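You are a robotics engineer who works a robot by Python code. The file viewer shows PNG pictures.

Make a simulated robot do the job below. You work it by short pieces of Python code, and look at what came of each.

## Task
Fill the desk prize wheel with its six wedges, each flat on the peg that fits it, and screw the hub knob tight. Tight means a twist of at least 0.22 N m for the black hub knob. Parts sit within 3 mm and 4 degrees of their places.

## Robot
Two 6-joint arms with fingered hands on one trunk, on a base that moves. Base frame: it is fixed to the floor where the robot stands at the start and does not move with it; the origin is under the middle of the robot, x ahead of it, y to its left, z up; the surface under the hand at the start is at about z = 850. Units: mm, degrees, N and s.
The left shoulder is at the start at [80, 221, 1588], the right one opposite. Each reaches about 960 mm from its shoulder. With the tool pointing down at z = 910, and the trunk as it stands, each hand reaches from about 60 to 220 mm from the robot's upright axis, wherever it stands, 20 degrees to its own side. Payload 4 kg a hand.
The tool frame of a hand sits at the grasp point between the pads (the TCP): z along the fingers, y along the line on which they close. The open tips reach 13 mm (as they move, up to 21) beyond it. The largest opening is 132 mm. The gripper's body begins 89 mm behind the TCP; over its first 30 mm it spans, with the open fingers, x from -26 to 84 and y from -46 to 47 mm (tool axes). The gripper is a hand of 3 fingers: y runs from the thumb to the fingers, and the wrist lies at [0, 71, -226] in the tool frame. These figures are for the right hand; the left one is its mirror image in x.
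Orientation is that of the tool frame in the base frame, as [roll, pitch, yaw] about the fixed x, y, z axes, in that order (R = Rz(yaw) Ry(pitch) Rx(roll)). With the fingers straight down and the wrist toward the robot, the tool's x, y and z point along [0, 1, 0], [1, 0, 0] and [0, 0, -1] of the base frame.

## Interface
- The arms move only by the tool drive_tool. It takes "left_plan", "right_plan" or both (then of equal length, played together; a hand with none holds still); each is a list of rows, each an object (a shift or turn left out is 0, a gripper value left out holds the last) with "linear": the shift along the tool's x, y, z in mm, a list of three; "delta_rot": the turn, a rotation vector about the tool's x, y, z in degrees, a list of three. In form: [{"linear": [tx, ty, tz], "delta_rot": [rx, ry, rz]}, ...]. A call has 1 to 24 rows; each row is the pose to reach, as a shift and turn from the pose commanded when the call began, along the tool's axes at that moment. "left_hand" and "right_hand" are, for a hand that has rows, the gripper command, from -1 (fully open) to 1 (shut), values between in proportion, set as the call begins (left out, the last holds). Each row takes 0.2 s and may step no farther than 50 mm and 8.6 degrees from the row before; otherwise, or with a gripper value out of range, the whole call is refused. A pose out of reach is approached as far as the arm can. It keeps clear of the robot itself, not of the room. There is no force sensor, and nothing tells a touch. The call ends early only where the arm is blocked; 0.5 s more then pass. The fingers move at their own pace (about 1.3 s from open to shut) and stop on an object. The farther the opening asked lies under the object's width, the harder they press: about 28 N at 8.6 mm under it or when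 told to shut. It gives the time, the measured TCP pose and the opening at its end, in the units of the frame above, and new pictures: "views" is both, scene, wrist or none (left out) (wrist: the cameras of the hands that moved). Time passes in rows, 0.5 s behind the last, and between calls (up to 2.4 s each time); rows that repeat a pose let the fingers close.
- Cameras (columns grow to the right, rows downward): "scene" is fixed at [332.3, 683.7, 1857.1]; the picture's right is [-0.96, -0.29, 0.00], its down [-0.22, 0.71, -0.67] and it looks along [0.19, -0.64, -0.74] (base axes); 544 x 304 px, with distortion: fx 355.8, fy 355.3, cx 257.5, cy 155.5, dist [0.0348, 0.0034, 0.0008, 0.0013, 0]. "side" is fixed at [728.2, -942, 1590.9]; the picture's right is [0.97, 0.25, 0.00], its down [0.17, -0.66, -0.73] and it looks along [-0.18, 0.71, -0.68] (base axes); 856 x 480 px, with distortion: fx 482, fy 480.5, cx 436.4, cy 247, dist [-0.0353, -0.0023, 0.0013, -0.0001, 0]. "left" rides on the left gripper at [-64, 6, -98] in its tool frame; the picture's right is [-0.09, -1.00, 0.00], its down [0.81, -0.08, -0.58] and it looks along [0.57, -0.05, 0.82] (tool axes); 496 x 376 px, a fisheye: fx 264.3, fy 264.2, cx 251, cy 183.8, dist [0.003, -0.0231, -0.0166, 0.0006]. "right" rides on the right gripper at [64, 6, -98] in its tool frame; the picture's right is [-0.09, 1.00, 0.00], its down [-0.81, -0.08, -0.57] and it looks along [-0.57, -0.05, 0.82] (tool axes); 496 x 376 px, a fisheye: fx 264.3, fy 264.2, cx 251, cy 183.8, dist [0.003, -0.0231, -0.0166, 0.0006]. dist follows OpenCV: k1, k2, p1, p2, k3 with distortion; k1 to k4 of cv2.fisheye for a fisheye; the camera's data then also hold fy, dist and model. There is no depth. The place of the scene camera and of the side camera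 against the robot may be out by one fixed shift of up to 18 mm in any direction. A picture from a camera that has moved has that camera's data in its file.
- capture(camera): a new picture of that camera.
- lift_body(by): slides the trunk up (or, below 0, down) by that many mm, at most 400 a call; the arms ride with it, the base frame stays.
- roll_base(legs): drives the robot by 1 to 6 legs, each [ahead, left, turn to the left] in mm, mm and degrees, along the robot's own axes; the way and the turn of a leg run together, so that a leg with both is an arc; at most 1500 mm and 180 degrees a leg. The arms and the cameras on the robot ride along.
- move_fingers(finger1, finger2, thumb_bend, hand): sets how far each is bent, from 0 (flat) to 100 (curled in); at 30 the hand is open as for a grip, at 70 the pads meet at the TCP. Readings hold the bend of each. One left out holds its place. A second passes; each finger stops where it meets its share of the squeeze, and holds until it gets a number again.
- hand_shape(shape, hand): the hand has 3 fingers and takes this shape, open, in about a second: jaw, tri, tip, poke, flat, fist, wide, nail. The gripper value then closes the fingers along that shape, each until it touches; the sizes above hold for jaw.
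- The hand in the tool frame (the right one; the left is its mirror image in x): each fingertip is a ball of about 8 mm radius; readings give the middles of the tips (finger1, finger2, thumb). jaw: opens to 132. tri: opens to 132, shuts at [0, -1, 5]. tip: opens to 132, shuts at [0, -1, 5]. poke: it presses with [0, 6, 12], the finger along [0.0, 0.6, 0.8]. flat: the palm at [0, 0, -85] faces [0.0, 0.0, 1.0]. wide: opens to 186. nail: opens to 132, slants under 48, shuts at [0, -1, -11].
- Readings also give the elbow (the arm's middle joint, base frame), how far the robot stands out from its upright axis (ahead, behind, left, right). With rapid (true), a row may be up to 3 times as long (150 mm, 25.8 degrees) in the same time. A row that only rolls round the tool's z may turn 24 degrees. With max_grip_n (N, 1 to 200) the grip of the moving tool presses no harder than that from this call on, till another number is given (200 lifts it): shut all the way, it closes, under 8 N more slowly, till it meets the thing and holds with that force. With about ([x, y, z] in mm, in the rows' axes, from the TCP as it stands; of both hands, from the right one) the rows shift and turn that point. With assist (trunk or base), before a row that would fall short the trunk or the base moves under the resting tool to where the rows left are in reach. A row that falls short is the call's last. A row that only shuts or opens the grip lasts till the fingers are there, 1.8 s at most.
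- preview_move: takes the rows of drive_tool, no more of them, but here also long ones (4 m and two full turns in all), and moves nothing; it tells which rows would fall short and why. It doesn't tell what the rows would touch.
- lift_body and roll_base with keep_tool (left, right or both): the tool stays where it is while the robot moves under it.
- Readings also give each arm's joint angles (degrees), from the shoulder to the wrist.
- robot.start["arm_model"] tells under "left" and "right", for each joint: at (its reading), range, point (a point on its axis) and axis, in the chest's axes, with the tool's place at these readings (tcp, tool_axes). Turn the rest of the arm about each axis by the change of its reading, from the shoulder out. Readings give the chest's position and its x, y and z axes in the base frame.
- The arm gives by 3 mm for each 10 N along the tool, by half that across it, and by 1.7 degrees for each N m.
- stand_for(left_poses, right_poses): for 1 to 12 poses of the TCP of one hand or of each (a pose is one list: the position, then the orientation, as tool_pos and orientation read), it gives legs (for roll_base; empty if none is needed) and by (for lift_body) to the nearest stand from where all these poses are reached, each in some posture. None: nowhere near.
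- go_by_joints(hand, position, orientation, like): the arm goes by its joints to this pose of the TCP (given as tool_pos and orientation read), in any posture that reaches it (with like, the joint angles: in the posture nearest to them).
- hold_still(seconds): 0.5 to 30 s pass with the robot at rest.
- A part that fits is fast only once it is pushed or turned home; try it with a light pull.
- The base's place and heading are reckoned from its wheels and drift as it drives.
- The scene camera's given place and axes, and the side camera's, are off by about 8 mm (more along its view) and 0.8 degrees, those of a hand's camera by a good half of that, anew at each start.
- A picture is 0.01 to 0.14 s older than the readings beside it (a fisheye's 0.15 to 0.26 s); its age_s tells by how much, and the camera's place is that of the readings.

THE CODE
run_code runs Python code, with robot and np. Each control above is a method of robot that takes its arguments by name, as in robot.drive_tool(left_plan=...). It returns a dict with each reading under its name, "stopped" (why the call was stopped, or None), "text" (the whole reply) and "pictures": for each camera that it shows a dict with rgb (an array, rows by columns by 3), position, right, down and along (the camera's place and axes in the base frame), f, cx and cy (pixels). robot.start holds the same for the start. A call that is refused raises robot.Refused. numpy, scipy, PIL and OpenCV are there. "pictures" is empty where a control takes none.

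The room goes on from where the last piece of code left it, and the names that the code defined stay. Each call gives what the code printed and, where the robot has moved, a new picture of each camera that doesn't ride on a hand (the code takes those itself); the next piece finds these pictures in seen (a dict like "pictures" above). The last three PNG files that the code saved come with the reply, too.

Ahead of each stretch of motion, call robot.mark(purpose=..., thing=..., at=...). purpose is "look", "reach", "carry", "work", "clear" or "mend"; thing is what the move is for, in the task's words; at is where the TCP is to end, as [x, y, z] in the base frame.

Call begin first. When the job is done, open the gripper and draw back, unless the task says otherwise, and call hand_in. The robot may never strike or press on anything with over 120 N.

Request:
begin()

```text
The code runs in /workdir/runs/start0.
time_s: 0.0
left_tool_pos: [441.7, 592.5, 986.3]
left_orientation: [-180.0, 0.1, 89.9]
left_opening: 131.9
left_shape: jaw
left_bend: [30.0, 30.0, 30.0]
left_fingertips: [[-12.4, 74.5, 4.4], [12.2, 74.6, 4.4], [-0.1, -75.0, 4.3]]
left_joint angles: [40.9, 32.6, 0.0, 50.5, -27.1, -112.9, -44.8]
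left_elbow: [256.1, 373.5, 1291.6]
right_tool_pos: [424.4, -648.0, 985.5]
right_orientation: [-179.9, -0.1, 90.0]
right_opening: 132.0
right_shape: jaw
right_bend: [30.0, 30.0, 30.0]
right_fingertips: [[12.3, 74.3, 4.8], [-12.4, 74.0, 5.3], [-0.2, -75.4, 3.5]]
right_joint angles: [46.0, 39.1, 0.0, 38.9, -28.7, -106.0, -47.1]
right_elbow: [265.9, -413.9, 1321.7]
trunk travel left (down, up): [-840.0, 0.0]
robot x, y, heading: [-1.4, 3.2, 0.1]
stands out: [580.0, 290.0, 648.0, 703.0]
chest position: [4.4, 0.6, 1587.2]
chest axes: [[1.0, 0.0, -0.0026], [0.0, 1.0, 0.0002], [0.0026, -0.0002, 1.0]]
at 0 s; pictures: scene, side
```

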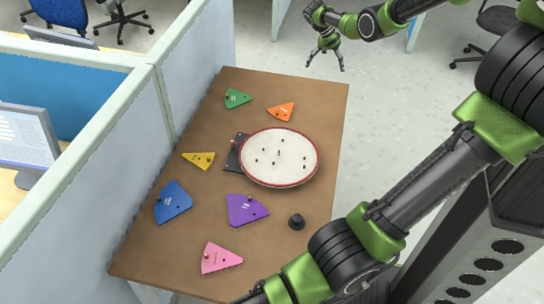

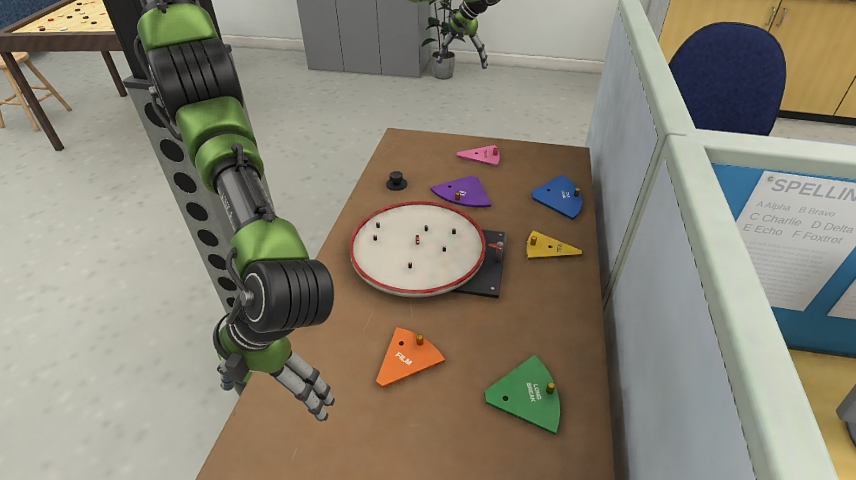

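```python
import numpy as np, cv2, json
from PIL import Image
st=robot.start
print(st.keys())
for k,v in st['pictures'].items():
    print(k,{a:(b if a!='rgb' else b.shape) for a,b in v.items()})
print(st['arm_model'])
def save(img,name,box=None,s=3):
    im=Image.fromarray(img)
    if box: im=im.crop(box)
    im=im.resize((int(im.width*s),int(im.height*s)),Image.BICUBIC); im.save(name)
save(st['pictures']['side']['rgb'],'a.png',(330,120,630,450),4)
save(st['pictures']['scene']['rgb'],'b.png',(100,50,370,304),5)
```

```text
dict_keys(['stopped', 'text', 'time_s', 'left_tool_pos', 'left_orientation', 'left_opening', 'left_shape', 'left_bend', 'left_fingertips', 'left_joint angles', 'left_elbow', 'right_tool_pos', 'right_orientation', 'right_opening', 'right_shape', 'right_bend', 'right_fingertips', 'right_joint angles', 'right_elbow', 'trunk travel left (down, up)', 'robot x, y, heading', 'stands out', 'chest position', 'chest axes', 'pictures', 'arm_model'])
scene {'position': array([ 332.3,  683.7, 1857.1]), 'right': array([-0.9568, -0.2907,  0.    ]), 'down': array([-0.2163,  0.7121, -0.668 ]), 'along': array([ 0.1941, -0.6391, -0.7442]), 'f': 355.8, 'cx': 257.5, 'cy': 155.5, 'fy': 355.3, 'dist': array([0.0348, 0.0034, 0.0008, 0.0013, 0.    ]), 'model': 'radial', 'age_s': 0.084, 'rgb': (304, 544, 3)}
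right {'position': array([ 431.2, -583.7, 1081.9]), 'right': array([ 0.9956, -0.0938, -0.0011]), 'down': array([-0.0761, -0.8146,  0.5751]), 'along': array([-0.0548, -0.5724, -0.8181]), 'f': 264.3, 'cx': 251.0, 'cy': 183.8, 'fy': 264.2, 'dist': array([ 0.003 , -0.0231, -0.0166,  0.0006]), 'model': 'fisheye', 'age_s': 0.22, 'rgb': (376, 496, 3)}
left {'position': array([ 449.1,  528.8, 1082.4]), 'right': array([-9.956e-01, -9.360e-02,  7.000e-04]), 'down': array([-0.0762,  0.8153,  0.5742]), 'along': array([-0.0543,  0.5715, -0.8188]), 'f': 264.3, 'cx': 251.0, 'cy': 183.8, 'fy': 264.2, 'dist': array([ 0.003 , -0.0231, -0.0166,  0.0006]), 'model': 'fisheye', 'age_s': 0.183, 'rgb': (376, 496, 3)}
side {'position': array([ 728.2, -942. , 1590.9]), 'right': array([0.9694, 0.2457, 0.    ]), 'down': array([ 0.1668, -0.6583, -0.734 ]), 'along': array([-0.1803,  0.7115, -0.6791]), 'f': 482.0, 'cx': 436.4, 'cy': 247.0, 'fy': 480.5, 'dist': array([-0.0353, -0.0023,  0.0013, -0.0001,  0.    ]), 'model': 'radial', 'age_s': 0.07, 'rgb': (480, 856, 3)}
{'left': {'at': [40.86, 32.56, 0.0, 50.46, -27.07, -112.86, -44.78], 'range': [[-107.0, 107.0], [-66.0, 124.0], [0.0, 0.0], [2.0, 147.0], [-164.0, 164.0], [-115.0, 115.0], [-172.0, 172.0]], 'point': [[75.6, 221.2, 103.9], [75.8, 221.1, 0.3], [121.9, 260.7, -94.4], [253.4, 374.0, -294.9], [332.3, 442.1, -345.7], [506.9, 593.1, -373.5], [462.2, 593.0, -427.3]], 'axis': [[-0.0026, 0.0002, 1.0], [0.6542, -0.7563, 0.0019], [0.0, 0.0, 0.0], [0.6542, -0.7563, 0.0019], [-0.7511, -0.6493, 0.1197], [0.5419, -0.7097, -0.4502], [0.6393, 0.0004, 0.7689]], 'slides': [False, False, False, False, False, False, False], 'tcp': [437.2, 593.0, -599.4], 'tool_axes': [[-0.0003, 1.0, -0.0003], [1.0, 0.0003, 0.0045], [0.0045, -0.0003, -1.0]]}, 'right': {'at': [46.03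, 39.12, 0.0, 38.87, -28.71, -106.03, -47.09], 'range': [[-107.0, 107.0], [-66.0, 124.0], [0.0, 0.0], [2.0, 147.0], [-164.0, 164.0], [-115.0, 115.0], [-172.0, 172.0]], 'point': [[75.6, -220.5, 104.0], [75.8, -220.5, 0.4], [125.4, -271.6, -86.8], [261.3, -412.0, -266.1], [330.3, -483.4, -325.8], [488.4, -647.1, -373.7], [443.6, -647.1, -427.5]], 'axis': [[0.0026, -0.0002, -1.0], [-0.7196, -0.6943, -0.0017], [0.0, 0.0, 0.0], [-0.7196, -0.6943, -0.0017], [0.6797, -0.7039, -0.2062], [-0.563, -0.6808, 0.4685], [-0.6395, -0.0001, -0.7688]], 'slides': [False, False, False, False, False, False, False], 'tcp': [418.6, -647.2, -599.6], 'tool_axes': [[-0.0001, 1.0, -0.0001], [1.0, 0.0001, 0.0042], [0.0042, -0.0001, -1.0]]}}
at 0 s; pictures: a.png, b.png
```

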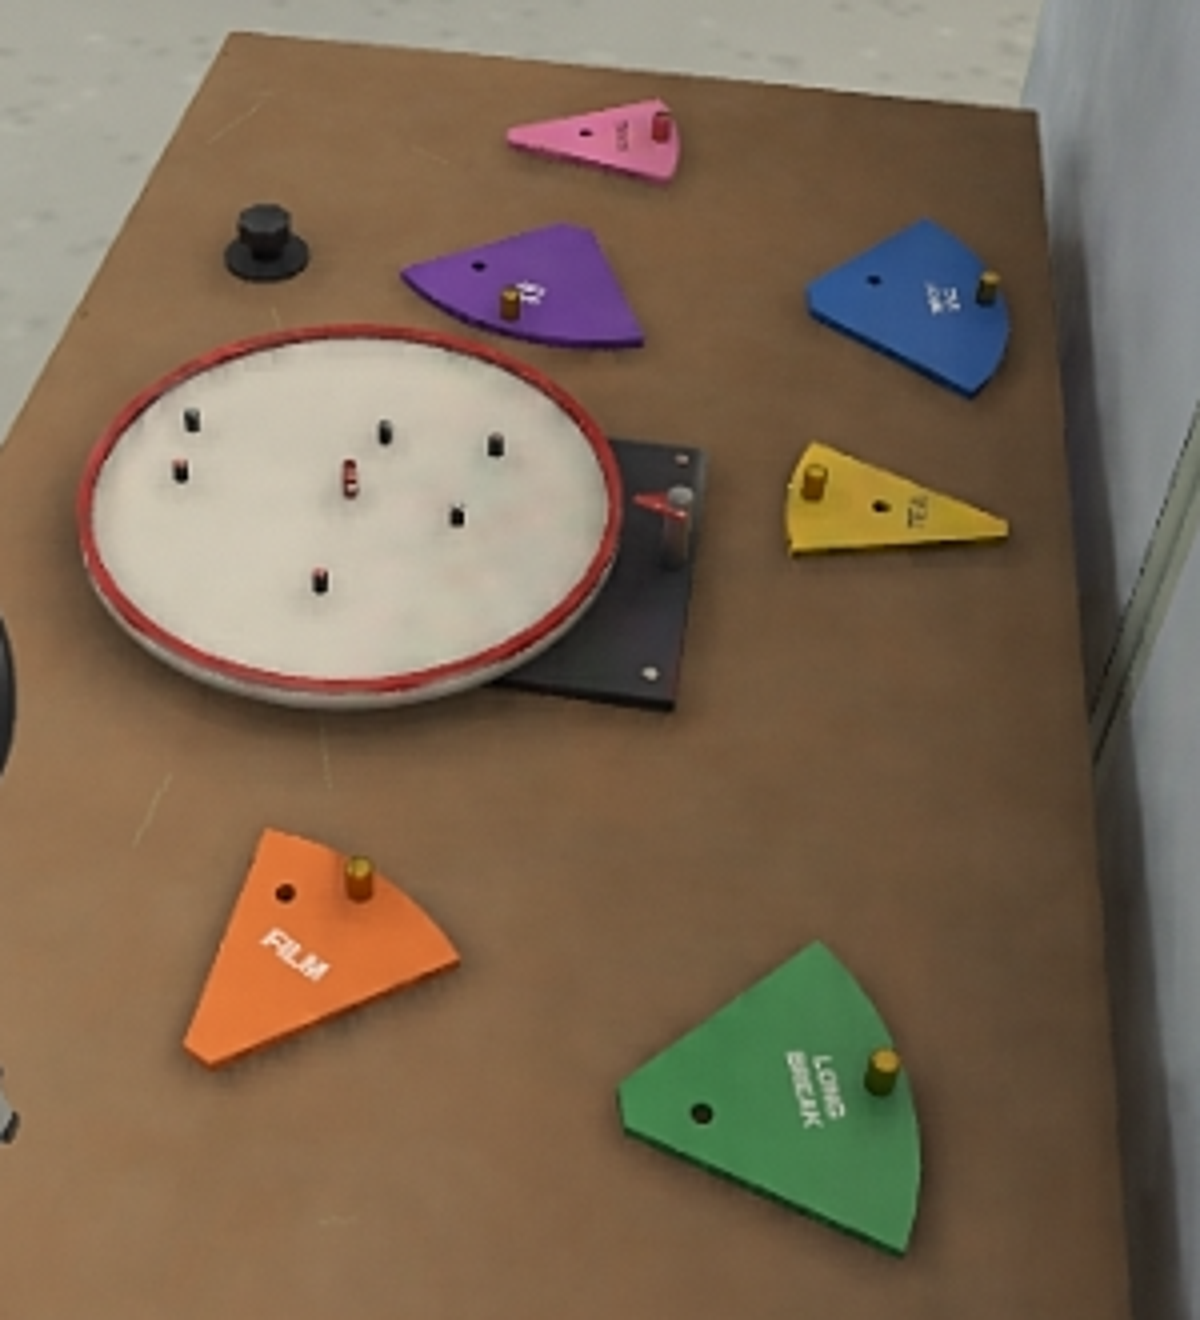

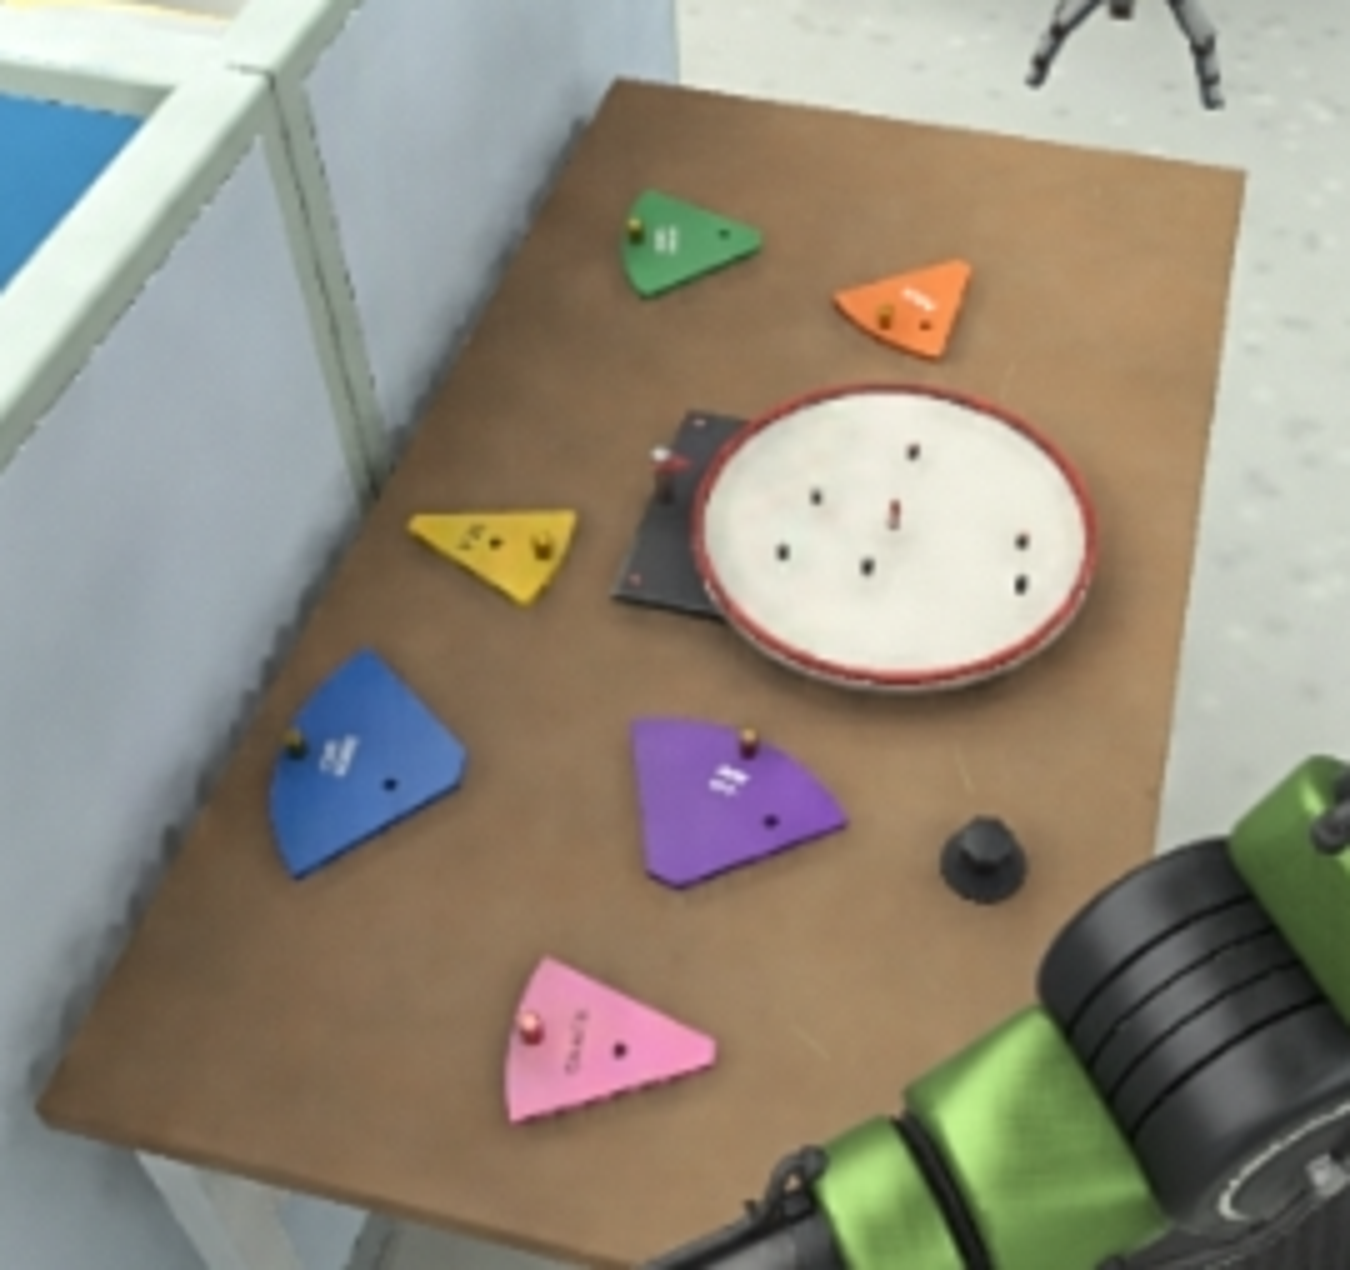

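```python
def ray(c,u,v):
    K=np.array([[c['f'],0,c['cx']],[0,c['fy'],c['cy']],[0,0,1.]])
    p=np.array([[[u,v]]],float)
    if c['model']=='fisheye': q=cv2.fisheye.undistortPoints(p,K,np.array(c['dist'],float).reshape(4,1))[0,0]
    else: q=cv2.undistortPoints(p,K,np.array(c['dist'],float))[0,0]
    d=q[0]*np.array(c['right'])+q[1]*np.array(c['down'])+np.array(c['along'])
    return np.array(c['position'],float),d/np.linalg.norm(d)
def proj(c,P):
    P=np.atleast_2d(np.array(P,float))-c['position']
    Q=np.stack([P@c['right'],P@c['down'],P@c['along']],1)
    K=np.array([[c['f'],0,c['cx']],[0,c['fy'],c['cy']],[0,0,1.]])
    if c['model']=='fisheye':
        r=np.hypot(Q[:,0],Q[:,1]); th=np.arctan2(r,Q[:,2]); k=c['dist']
        td=th*(1+k[0]*th**2+k[1]*th**4+k[2]*th**6+k[3]*th**8)
        s=td/np.maximum(r,1e-9)
        return np.stack([c['f']*Q[:,0]*s+c['cx'],c['fy']*Q[:,1]*s+c['cy']],1)
    return cv2.projectPoints(Q,np.zeros(3),np.zeros(3),K,np.array(c['dist'],float))[0][:,0]
def onz(c,u,v,z):
    o,d=ray(c,u,v); return o+d*(z-o[2])/d[2]
def tri(obs):
    A=np.zeros((3,3));b=np.zeros(3);rs=[]
    for c,u,v in obs:
        o,d=ray(c,u,v);M=np.eye(3)-np.outer(d,d);A+=M;b+=M@o;rs.append((o,M))
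    P=np.linalg.solve(A,b)
    return P,[np.linalg.norm(M@(P-o)) for o,M in rs]
np.set_printoptions(precision=1,suppress=True,linewidth=160)
SD=st['pictures']['side'];SC=st['pictures']['scene']
sd=lambda x,y:(330+(x+.5)/4-.5,120+(y+.5)/4-.5)
sc=lambda x,y:(100+(x+.5)/5-.5,50+(y+.5)/5-.5)
pts={'green hole':((702,1113),(724,233)),'orange hole':((285,892),(925,325)),'yellow hole':((881,506),(495,542)),
'blue hole':((874,280),(390,785)),'purple hole':((479,266),(770,821)),'pink hole':((586,132),(620,1050)),
'green stud':((884,1057),(634,225)),'orange stud':((359,864),(885,312)),'yel stud':((815,471),(541,540)),'blue stud':((990,277),(292,738)),'purp stud':((510,293),(749,736)),'pink stud':((661,116),(529,1021)),
'screw top':((350,464),(895,504)),'screw bot':((350,494),(895,526)),
'p1':((320,573),(913,447)),'p2':((457,509),(816,492)),'p3':((496,437),(783,547)),'p4':((385,425),(867,562)),'p5':((192,412),(1021,579)),'p6':((180,463),(1022,536)),
'knob top':((264,215),(986,840)),'tableFL':((232,33),(1160,1400)),'tableFR':((1037,112),(40,1105)),'flapper':((680,495),(660,453)),
'base screw1':((650,673),(699,422)),'base screw2':((682,459),(635,579))}
for k,(a,b) in pts.items():
    P,e=tri([(SD,*sd(*a)),(SC,*sc(*b))]);print(k,P,np.array(e))
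save(st['pictures']['left']['rgb'],'a.png',None,2)
save(st['pictures']['right']['rgb'],'b.png',None,2)
```

```text
green hole [ 745.  -502.3  853.1] [8.2 8.2]
orange hole [ 542.7 -437.5  853.4] [10. 10.]
yellow hole [790.5 -99.9 855.3] [10.5 10.5]
blue hole [770.3 120.6 854.8] [11.6 11.6]
purple hole [519.2  70.6 853.4] [12.2 12.2]
pink hole [556.7 250.5 854.3] [12.7 12.7]
green stud [ 816.  -467.7  870.9] [8.6 8.6]
orange stud [ 575.1 -425.   869.6] [9.9 9.9]
yel stud [750.9 -98.9 872. ] [10.6 10.6]
blue stud [840.8 116.5 873.6] [11.4 11.4]
purp stud [549.5  22.2 871.7] [11.7 11.7]
pink stud [609.4 257.2 872.4] [13.6 13.6]
screw top [ 505.4 -189.3  898.5] [10.7 10.7]
screw bot [ 504.3 -188.5  875.5] [10.5 10.5]
p1 [ 509.6 -262.4  886.1] [10.7 10.7]
p2 [ 567.  -195.3  885.2] [11. 11.]
p3 [ 574.3 -133.7  887.1] [10.7 10.7]
p4 [ 511.9 -139.   886.5] [11.3 11.3]
p5 [ 402.8 -156.6  886.8] [11.2 11.2]
p6 [ 410.7 -198.6  885.6] [11.4 11.4]
knob top [378.2  56.8 877.3] [12.7 12.7]
tableFL [235.9 347.8 838. ] [6.3 6.3]
tableFR [871.6 378.6 847.2] [11.8 11.8]
flapper [ 683.5 -177.9  907.6] [11. 11.]
base screw1 [ 684.7 -263.6  859.2] [10.2 10.2]
base screw2 [675.8 -93.9 859.8] [10.8 10.8]
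at 0 s; pictures: a.png, b.png
```

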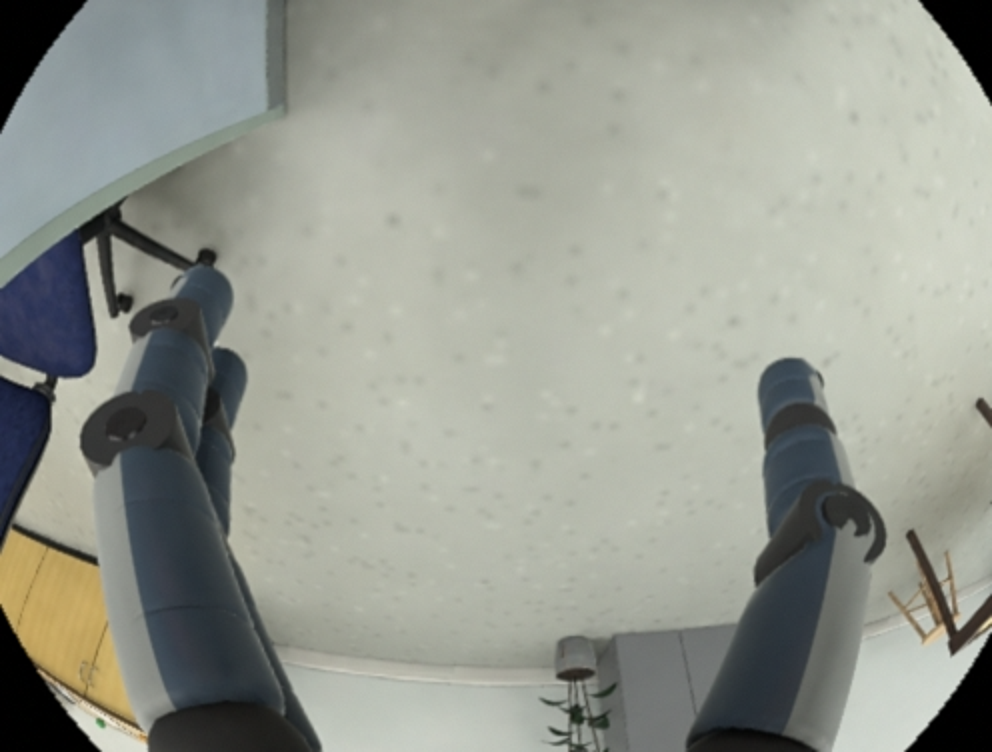

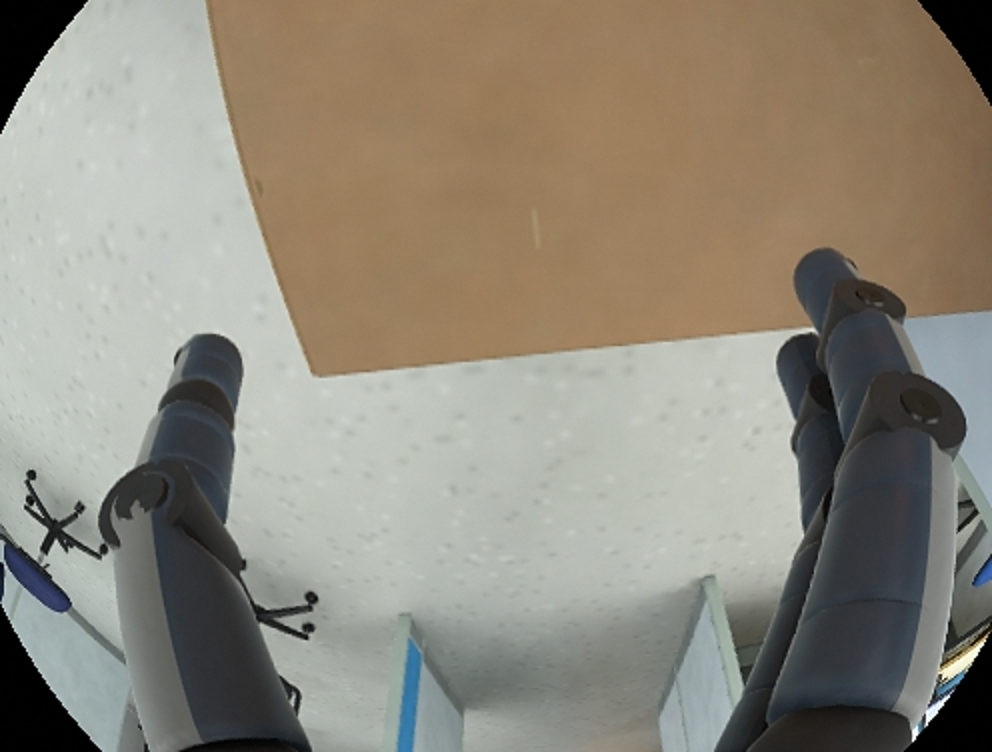

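```python
from scipy.spatial.transform import Rotation as Rot
def rect(c,z,x0,x1,y0,y1,s=2):
    # image: up=+x, left=+y
    xs=np.arange(x1,x0,-1/s);ys=np.arange(y1,y0,-1/s)
    X,Y=np.meshgrid(xs,ys,indexing='ij')
    P=np.stack([X.ravel(),Y.ravel(),np.full(X.size,z)],1)
    uv=proj(c,P).reshape(*X.shape,2).astype(np.float32)
    return cv2.remap(c['rgb'],uv[...,0],uv[...,1],cv2.INTER_CUBIC)
Image.fromarray(rect(SD,855,200,950,-800,420,1.3)).save('a.png')
def pose(r,h): return np.array(r[h+'_tool_pos'],float),Rot.from_euler('xyz',r[h+'_orientation'],degrees=True).as_matrix()
for h in('left','right'):
    p,R=pose(st,h)
    T=p+np.array(st[h+'_fingertips'])@R.T
    print(h,T,proj(SD,T),proj(SC,T))
im=np.zeros((600,1800,3),np.uint8)
im[:,:600]=cv2.resize(SD['rgb'][330:450,215:335+0],None,fx=5,fy=5,interpolation=cv2.INTER_CUBIC)
im[:,600:1200]=cv2.resize(SD['rgb'][0:100,415:515],None,fx=6,fy=6,interpolation=cv2.INTER_CUBIC)
im[:,1200:]=cv2.resize(SC['rgb'][15:90,290:365],None,fx=8,fy=8,interpolation=cv2.INTER_CUBIC)
Image.fromarray(im).save('b.png')
```

```text
left [[516.2 580.  981.9]
 [516.3 604.6 981.9]
 [366.7 592.5 982. ]] [[488.9  63.5]
 [490.2  60.7]
 [444.5  57.6]] [[187.7 381.3]
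 [182.6 395.2]
 [254.5 414.8]]
right [[ 498.7 -635.7  980.6]
 [ 498.4 -660.4  980. ]
 [ 349.  -648.2  982.1]] [[331.5 394.8]
 [324.2 410.6]
 [232.  378.3]] [[309.9  64.5]
 [311.1  61.5]
 [345.7  68.4]]
at 0 s; pictures: a.png, b.png
```

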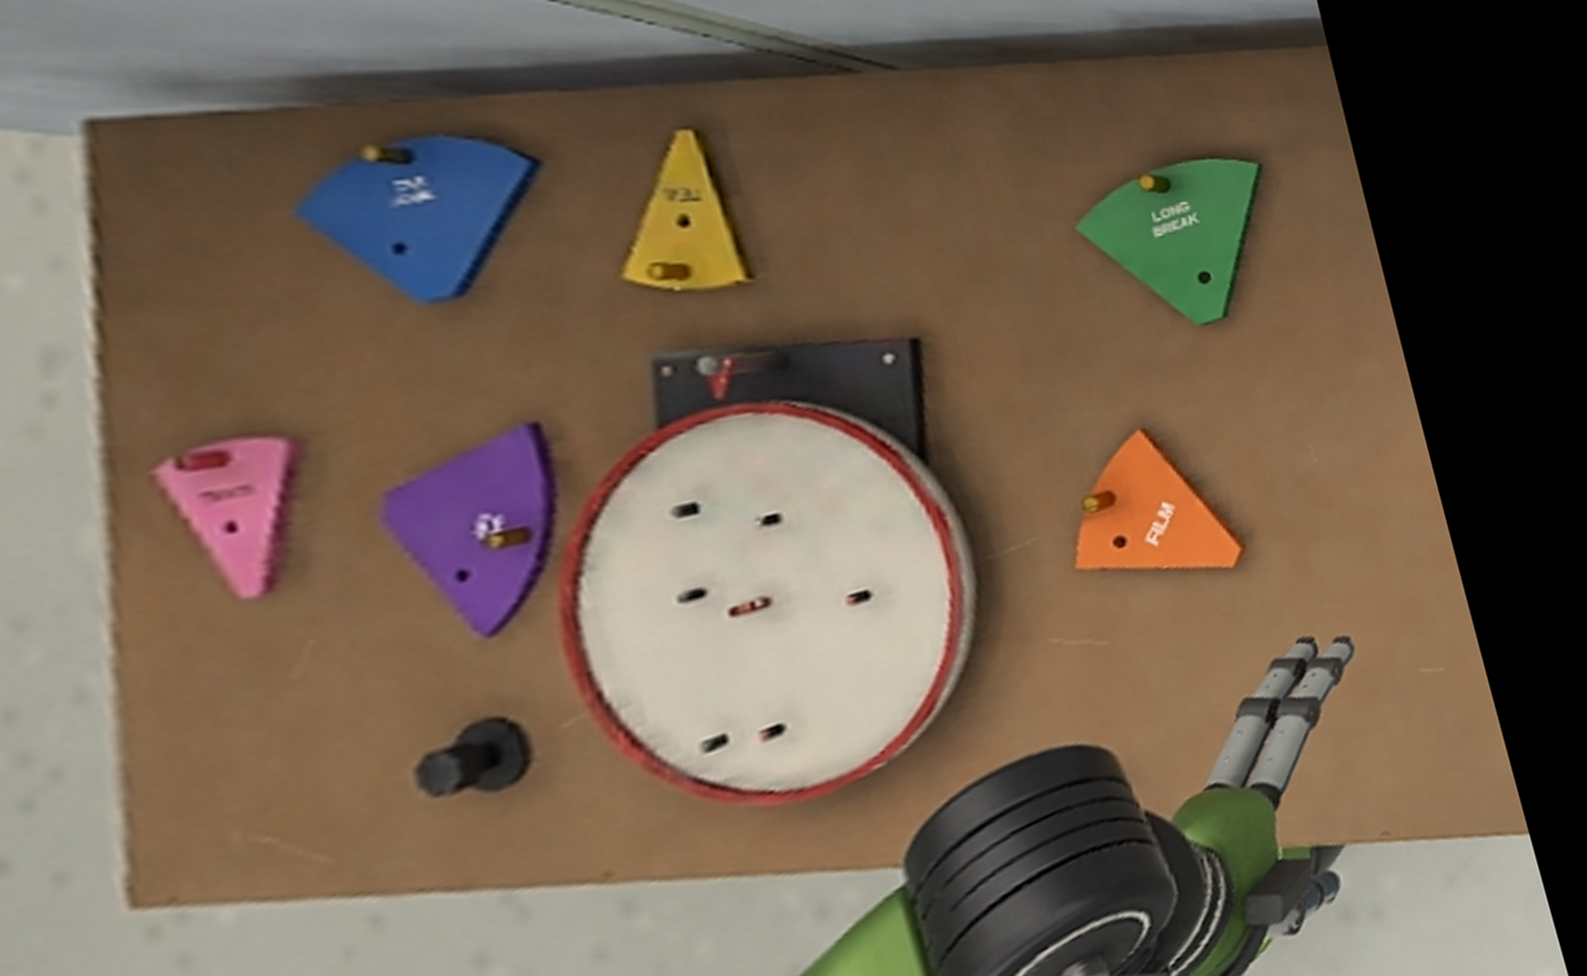

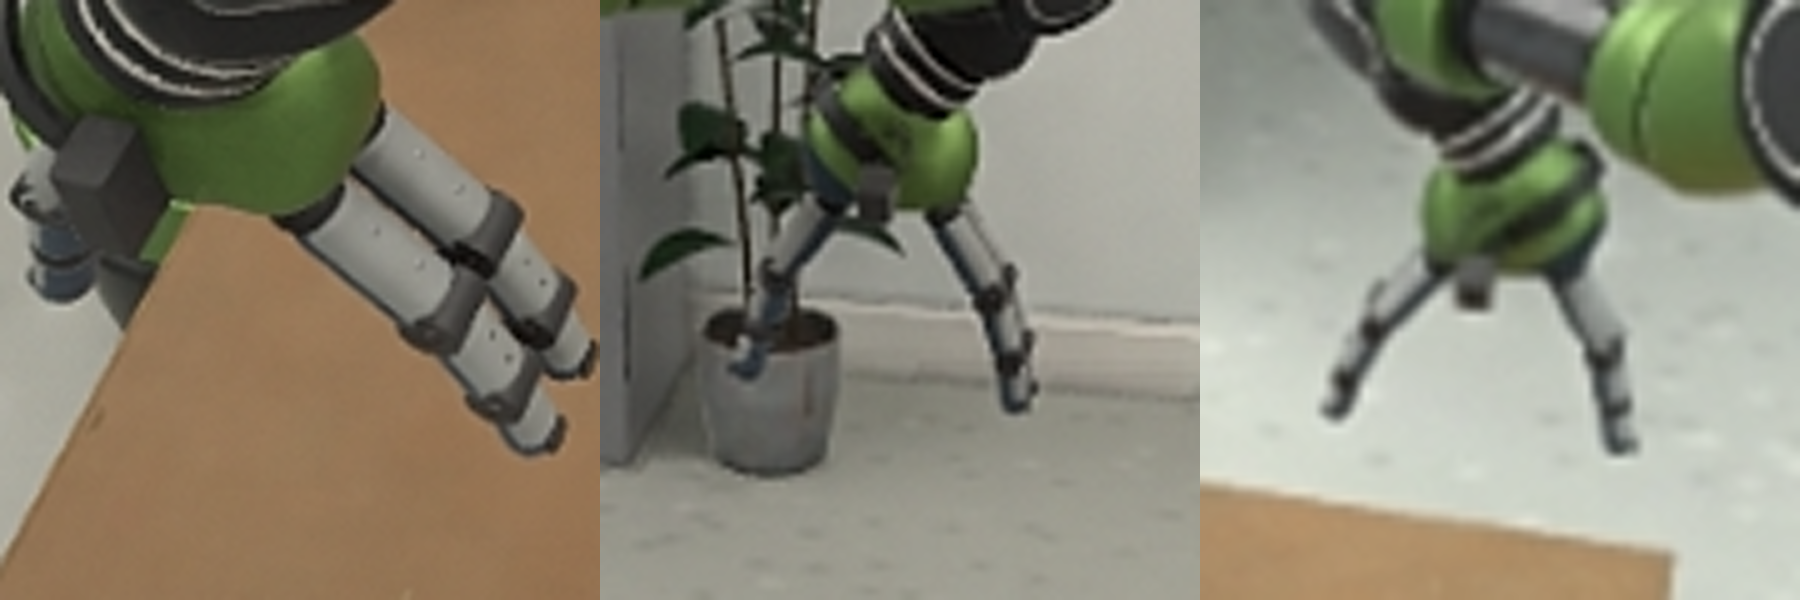

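```python
from scipy.optimize import least_squares
def adj(c,x):
    c=dict(c);R=Rot.from_rotvec(np.radians(x[3:6])).as_matrix()
    c['position']=np.array(c['position'])+x[:3]
    for k in('right','down','along'): c[k]=R@np.array(c[k])
    return c
pl,Rl=pose(st,'left');pr,Rr=pose(st,'right')
TL=pl+np.array(st['left_fingertips'])@Rl.T;TR=pr+np.array(st['right_fingertips'])@Rr.T
known=[('sd',TR[0],(327.6,400)),('sd',TR[1],(321.2,414.6)),('sd',TR[2],(226,384)),('sd',TL[0],(484,66)),('sd',TL[2],(439,60)),('sc',TR[0],(306.6,65.2)),('sc',TR[2],(342.2,69.2))]
names=[k for k in pts if k!='tableFL']
def res(x):
    a=adj(SD,x[:6]);b=adj(SC,x[6:12]);P=x[14:].reshape(-1,3);r=[]
    for k,p in zip(names,P):
        r+=list((proj(a,p)[0]-sd(*pts[k][0]))/.4)+list((proj(b,p)[0]-sc(*pts[k][1]))/.4)
        if 'hole' in k: r.append((p[2]-x[12])/.3)
        if 'stud' in k: r.append((p[2]-x[13])/.5)
    for c,p,uv in known: r+=list((proj(a if c=='sd' else b,p)[0]-uv)/1.)
    r+=list(x[:3]/14)+list(x[3:6]/.6)+list(x[6:9]/14)+list(x[9:12]/.6)
    return np.array(r)
P0=np.array([tri([(SD,*sd(*pts[k][0])),(SC,*sc(*pts[k][1]))])[0] for k in names])
s=least_squares(res,np.r_[np.zeros(12),855,872,P0.ravel()])
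print(s.x[:14].round(2),s.cost); xSD=s.x[:6];xSC=s.x[6:12]
W0=dict(zip(names,s.x[14:].reshape(-1,3)))
for k in names: print(k,W0[k])
print(res(s.x)[-26:])
SD1=adj(SD,xSD);SC1=adj(SC,xSC)
print('table',[onz(SD1,*sd(*p),850) for p in[(232,33),(1037,112),(1128,1300),(0,447)]],[onz(SC1,*sc(*p),850) for p in [(617,78),(1245,172),(40,1105)]])
# partition top
print(tri([(SD1,668,134),(SC1,*sc(272,72))]))
# arm model
AM=st['arm_model']
def fk(h,q):
    m=AM[h];R=np.eye(3);t=np.zeros(3);pts_=[]
    for i in range(7):
        a=np.array(m['axis'][i]);p=np.array(m['point'][i]);pts_.append(R@p+t)
        if i==2: continue
        Ri=Rot.from_rotvec(a/np.linalg.norm(a)*np.radians(q[i]-m['at'][i])).as_matrix()
        t=t+R@(p-Ri@p);R=R@Ri
    return R@np.array(m['tcp'])+t,R@np.array(m['tool_axes']).T,np.array(pts_)
print(fk('right',AM['right']['at']))
```

```text
[ -0.9   3.   -2.3   0.3   0.   -0.6 -10.6  -0.7   2.1  -0.1   0.1  -0.  859.1 876.5] 5.0432056231639715
green hole [ 740.3 -502.1  859.1]
orange hole [ 538.6 -434.7  859.1]
yellow hole [ 788.1 -102.1  859.1]
blue hole [769.4 118.2 859.1]
purple hole [518.   71.8 859.1]
pink hole [556.5 250.9 859.1]
green stud [ 810.9 -468.9  876.5]
orange stud [ 571.2 -423.4  876.4]
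yel stud [ 748.6 -100.9  876.5]
blue stud [840.1 113.3 876.5]
purp stud [548.1  23.2 876.6]
pink stud [609.3 256.8 876.5]
screw top [ 502.9 -187.   904. ]
screw bot [ 501.9 -186.2  881.2]
p1 [ 506.6 -259.9  891.7]
p2 [ 564.2 -194.1  890.5]
p3 [ 572.1 -132.8  892.3]
p4 [ 509.5 -137.   892. ]
p5 [ 400.6 -152.7  892.9]
p6 [ 408.  -194.7  891.7]
knob top [377.1  60.3 883.9]
tableFR [872.9 375.7 849.2]
flapper [ 680.6 -178.9  912.1]
base screw1 [ 681.3 -264.   864.4]
base screw2 [673.7 -94.6 864.6]
[ 0.  -0.5 -0.8  1.   0.9 -0.3 -0.3 -0.4  0.2 -0.1  0.1  0.1  0.1 -0.  -0.1  0.2 -0.2  0.5  0.  -1.  -0.8 -0.   0.2 -0.2  0.2 -0.1]
table [array([260.3, 345.8, 850. ]), array([873.4, 374.9, 850. ]), array([ 915.7, -539.6,  850. ]), array([ 281. , -161.5,  850. ])] [array([ 920., -712.,  850.]), array([ 308.3, -738.8,  850. ]), array([871.7, 376.1, 850. ])]
(array([ 929.8, -170.6, 1199. ]), [np.float64(1.367329216056995), np.float64(1.367329216056807)])
(array([ 418.6, -647.2, -599.6]), array([[-0.,  1.,  0.],
       [ 1.,  0., -0.],
       [-0.,  0., -1.]]), array([[  75.6, -220.5,  104. ],
       [  75.8, -220.5,    0.4],
       [ 125.4, -271.6,  -86.8],
       [ 261.3, -412. , -266.1],
       [ 330.3, -483.4, -325.8],
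       [ 488.4, -647.1, -373.7],
       [ 443.6, -647.1, -427.5]]))
at 0 s; pictures: none, as the robot has not moved
```

```python
cen={'green':(780,-475),'orange':(560,-460),'yellow':(790,-105),'blue':(795,105),'purple':(560,65),'pink':(570,245)}
tiles=[]
for k,(x,y) in cen.items():
    a=rect(SD1,859,x-100,x+100,y-110,y+110,2.5);b=rect(SC1,859,x-100,x+100,y-110,y+110,2.5)
    tiles.append((a,b))
Image.fromarray(np.vstack([np.hstack([t[0] for t in tiles[:3]]),np.hstack([t[0] for t in tiles[3:]])])).save('a.png')
Image.fromarray(np.vstack([np.hstack([t[1] for t in tiles[:3]]),np.hstack([t[1] for t in tiles[3:]])])).save('b.png')
Image.fromarray(np.hstack([rect(SD1,882,330,720,-360,-10,2.4),rect(SC1,882,330,720,-360,-10,2.4)])).save('c.png')
```

```text
at 0 s; pictures: a.png, b.png, c.png
```

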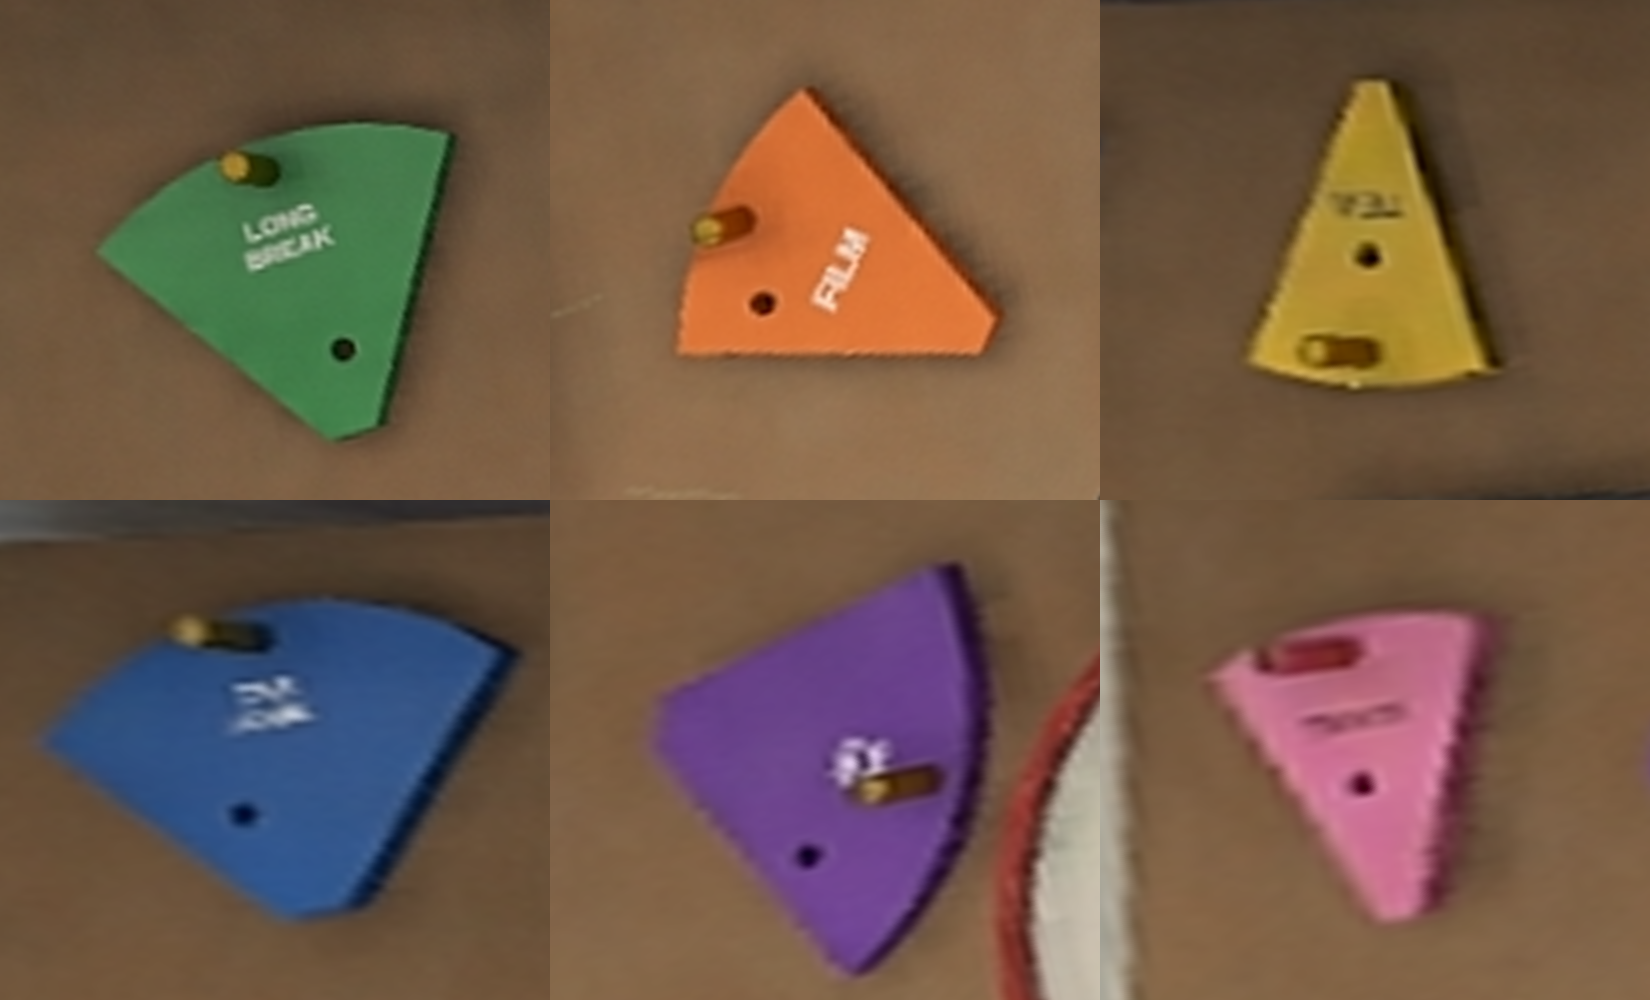

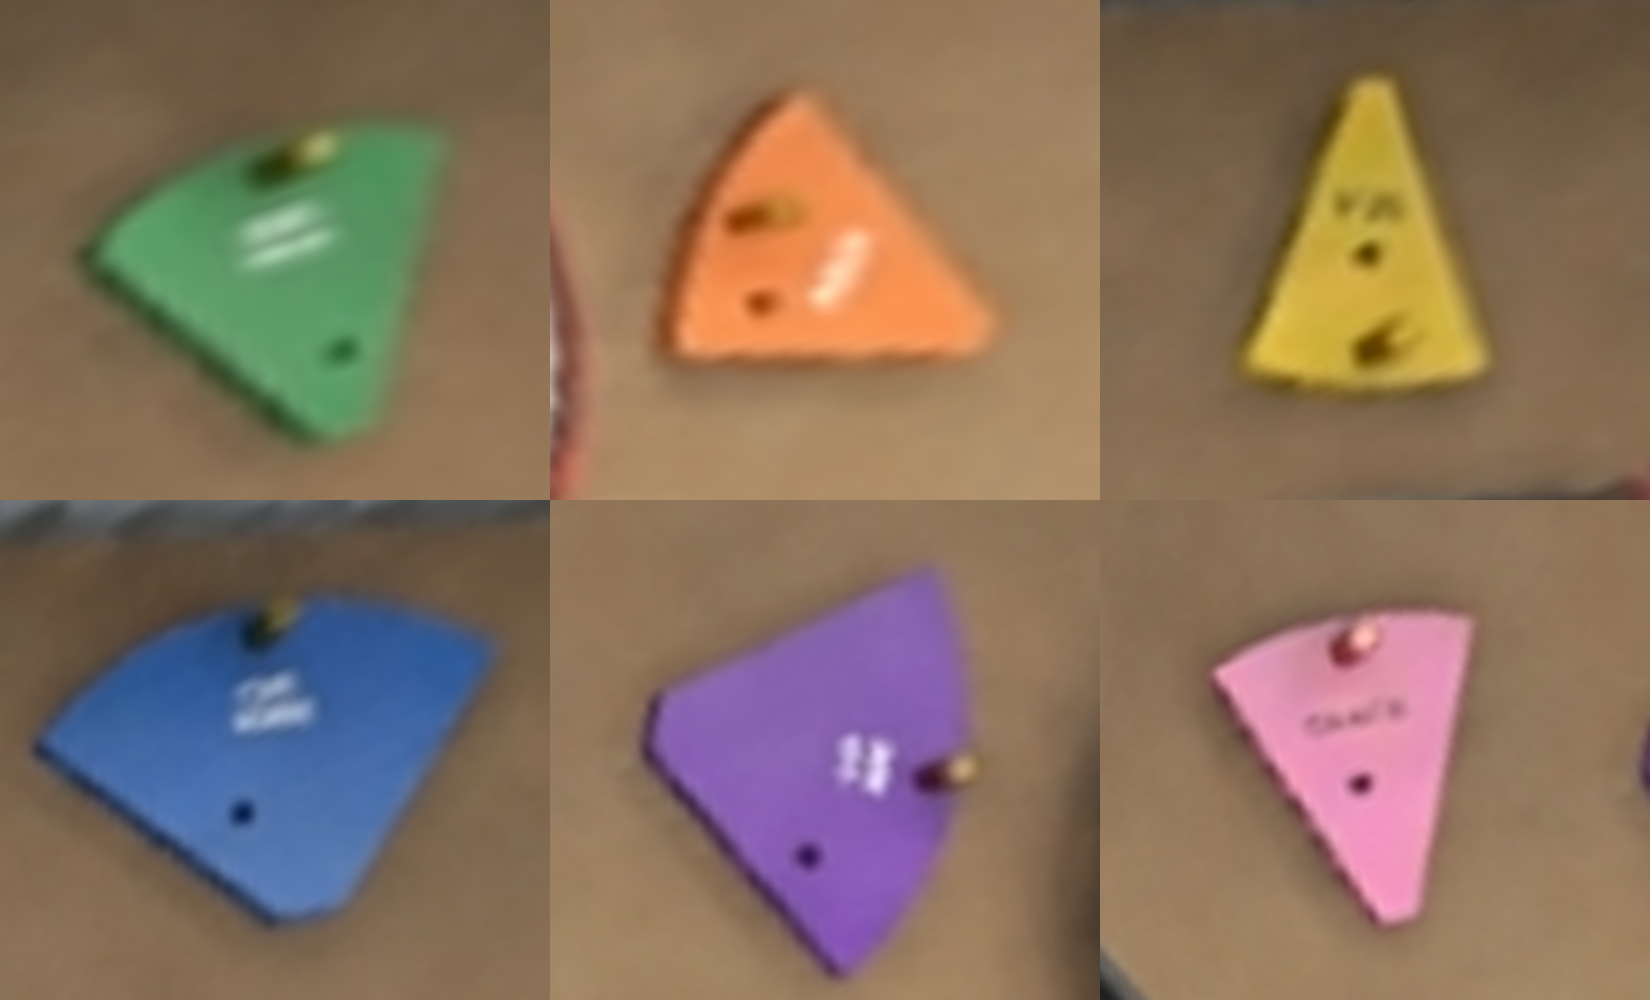

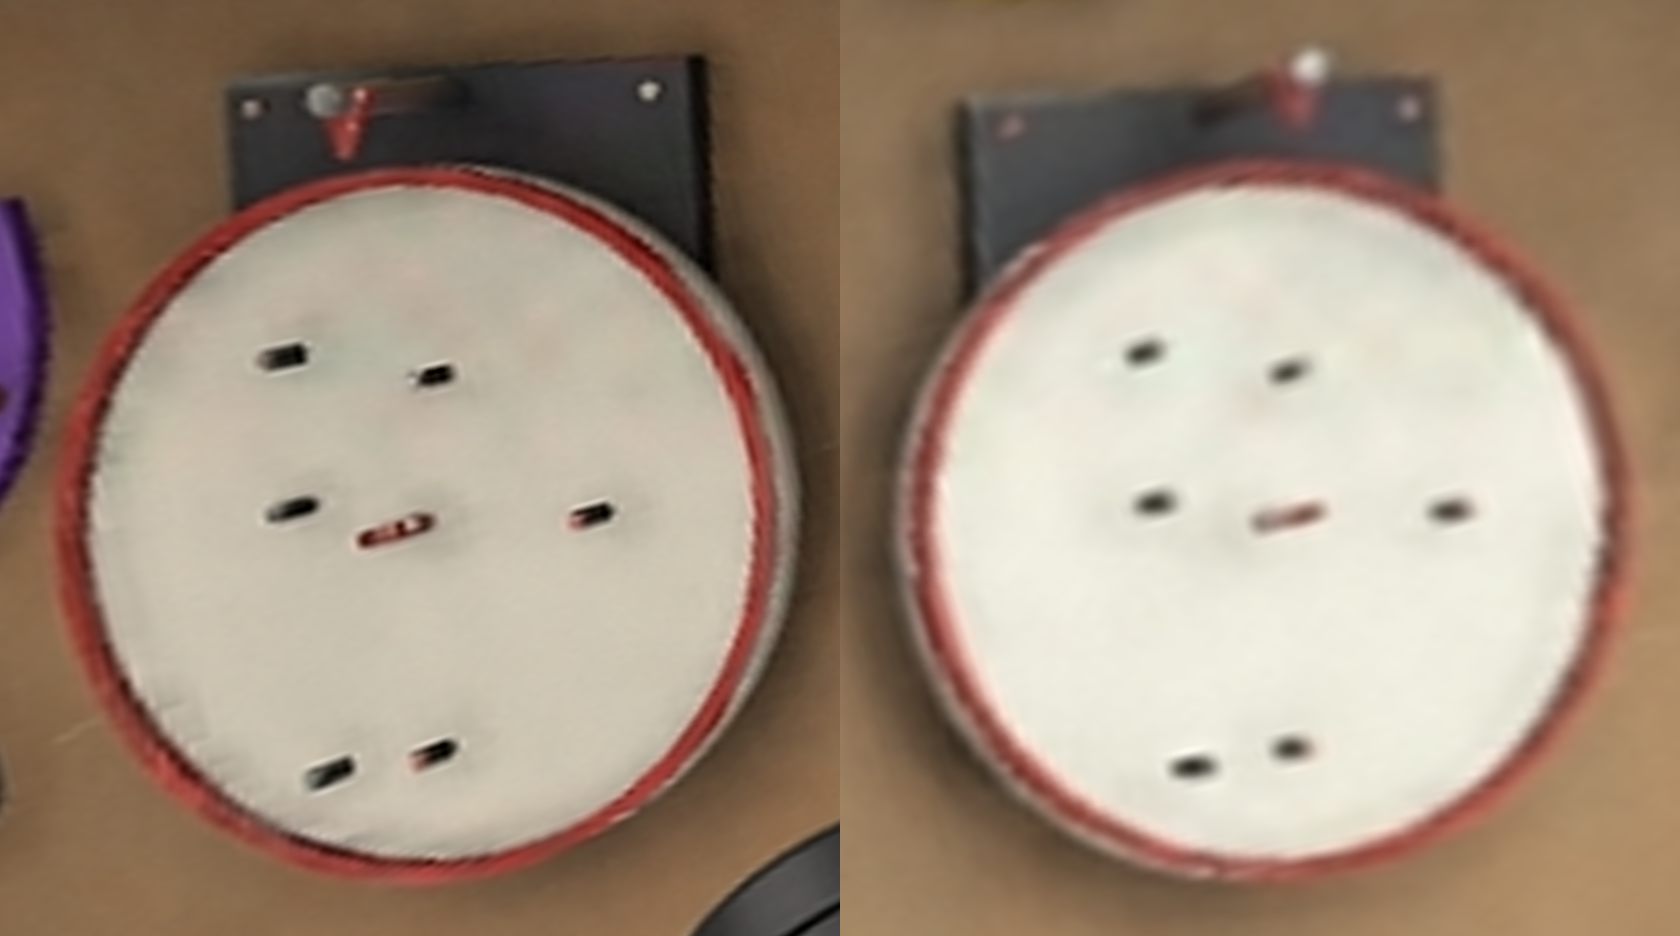

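```python
# corners in tile px: outerA, innerA, innerB, outerB, hole, stud base
C={'green':[(97,251),(330,439),(375,423),(447,133),(343,349),(265,171)],
'orange':[(678-550,353),(978-550,353),(996-550,316),(804-550,89),(762-550,303),(739-550,219)],
'yellow':[(1484-1100,367),(1386-1100,80),(1357-1100,80),(1247-1100,361),(1368-1100,255),(1367-1100,352)],
'blue':[(42,740-500),(284,917-500),(347,905-500),(498,648-500),(243,813-500),(256,636-500)],
'purple':[(936-550,566-500),(660-550,700-500),(654-550,750-500),(846-550,974-500),(807-550,856-500),(929-550,778-500)],
'pink':[(1213-1100,675-500),(1385-1100,921-500),(1417-1100,916-500),(1474-1100,618-500),(1360-1100,783-500),(1347-1100,651-500)]}
ang=lambda v:np.degrees(np.arctan2(v[1],v[0]))
wrap=lambda a:(a+180)%360-180
WG={}
for k,c in C.items():
    x,y=cen[k];P=np.array([(x+100-v/2.5,y+110-u/2.5) for u,v in c])
    d1=P[0]-P[1];d2=P[3]-P[2];t=np.linalg.solve(np.c_[d1,-d2],P[2]-P[1]);A=P[1]+t[0]*d1
    a1,a2=ang(d1),ang(d2);span=wrap(a1-a2);mid=a2+span/2
    WG[k]=dict(A=A,mid=wrap(mid),span=abs(span),rh=np.linalg.norm(P[4]-A),ph=wrap(ang(P[4]-A)-mid),hole=P[4],stud=P[5])
    print(k,'apex',A,'mid %.1f span %.1f'%(mid,span),'R',np.linalg.norm(P[:4]-A,axis=1),'hole r %.1f phi %.1f'%(WG[k]['rh'],WG[k]['ph']),'stud r %.1f phi %.1f'%(np.linalg.norm(P[5]-A),wrap(ang(P[5]-A)-mid)),P[5])
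print(sum(w['span'] for w in WG.values()))
c0=W0['screw top'][:2]
for i in range(1,7):
    v=W0['p%d'%i][:2]-c0;print(i,np.linalg.norm(v).round(1),ang(v).round(1))
```

```text
green apex [ 693.4 -510.7] mid 18.6 span 65.0 R [137.3  17.6  18.  137.5] hole r 47.8 phi -8.4 stud r 124.7 phi -0.0 [ 811.6 -471. ]
orange apex [ 518.8 -540.9] mid 65.1 span 49.8 R [139.7  19.7  19.4 138.3] hole r 108.0 phi 14.2 stud r 127.2 phi -0.0 [ 572.4 -425.6]
yellow apex [ 873.8 -104. ] mid 178.7 span 40.2 R [138.   16.7  17.  137.7] hole r 85.8 phi 0.1 stud r 124.6 phi 0.3 [ 749.2 -101.8]
blue apex [716.8  85.7] mid 11.7 span 84.3 R [139.3  19.4  18.8 138.1] hole r 62.0 phi 19.5 stud r 126.7 phi 0.5 [840.6 112.6]
purple apex [573.3 144.8] mid -101.8 span 75.3 R [138.1  15.3  17.5 135.5] hole r 91.5 phi -25.7 stud r 123.8 phi 0.3 [548.8  23.4]
pink apex [487.7 231.2] mid 12.1 span 45.8 R [137.1  17.   16.2 137.6] hole r 71.9 phi 3.9 stud r 124.5 phi -0.5 [609.6 256.2]
360.3899560097032
1 73.0 -87.1
2 61.7 -6.6
3 87.9 38.1
4 50.5 82.5
5 107.9 161.4
6 95.2 -175.4
at 0 s; pictures: none, as the robot has not moved
```

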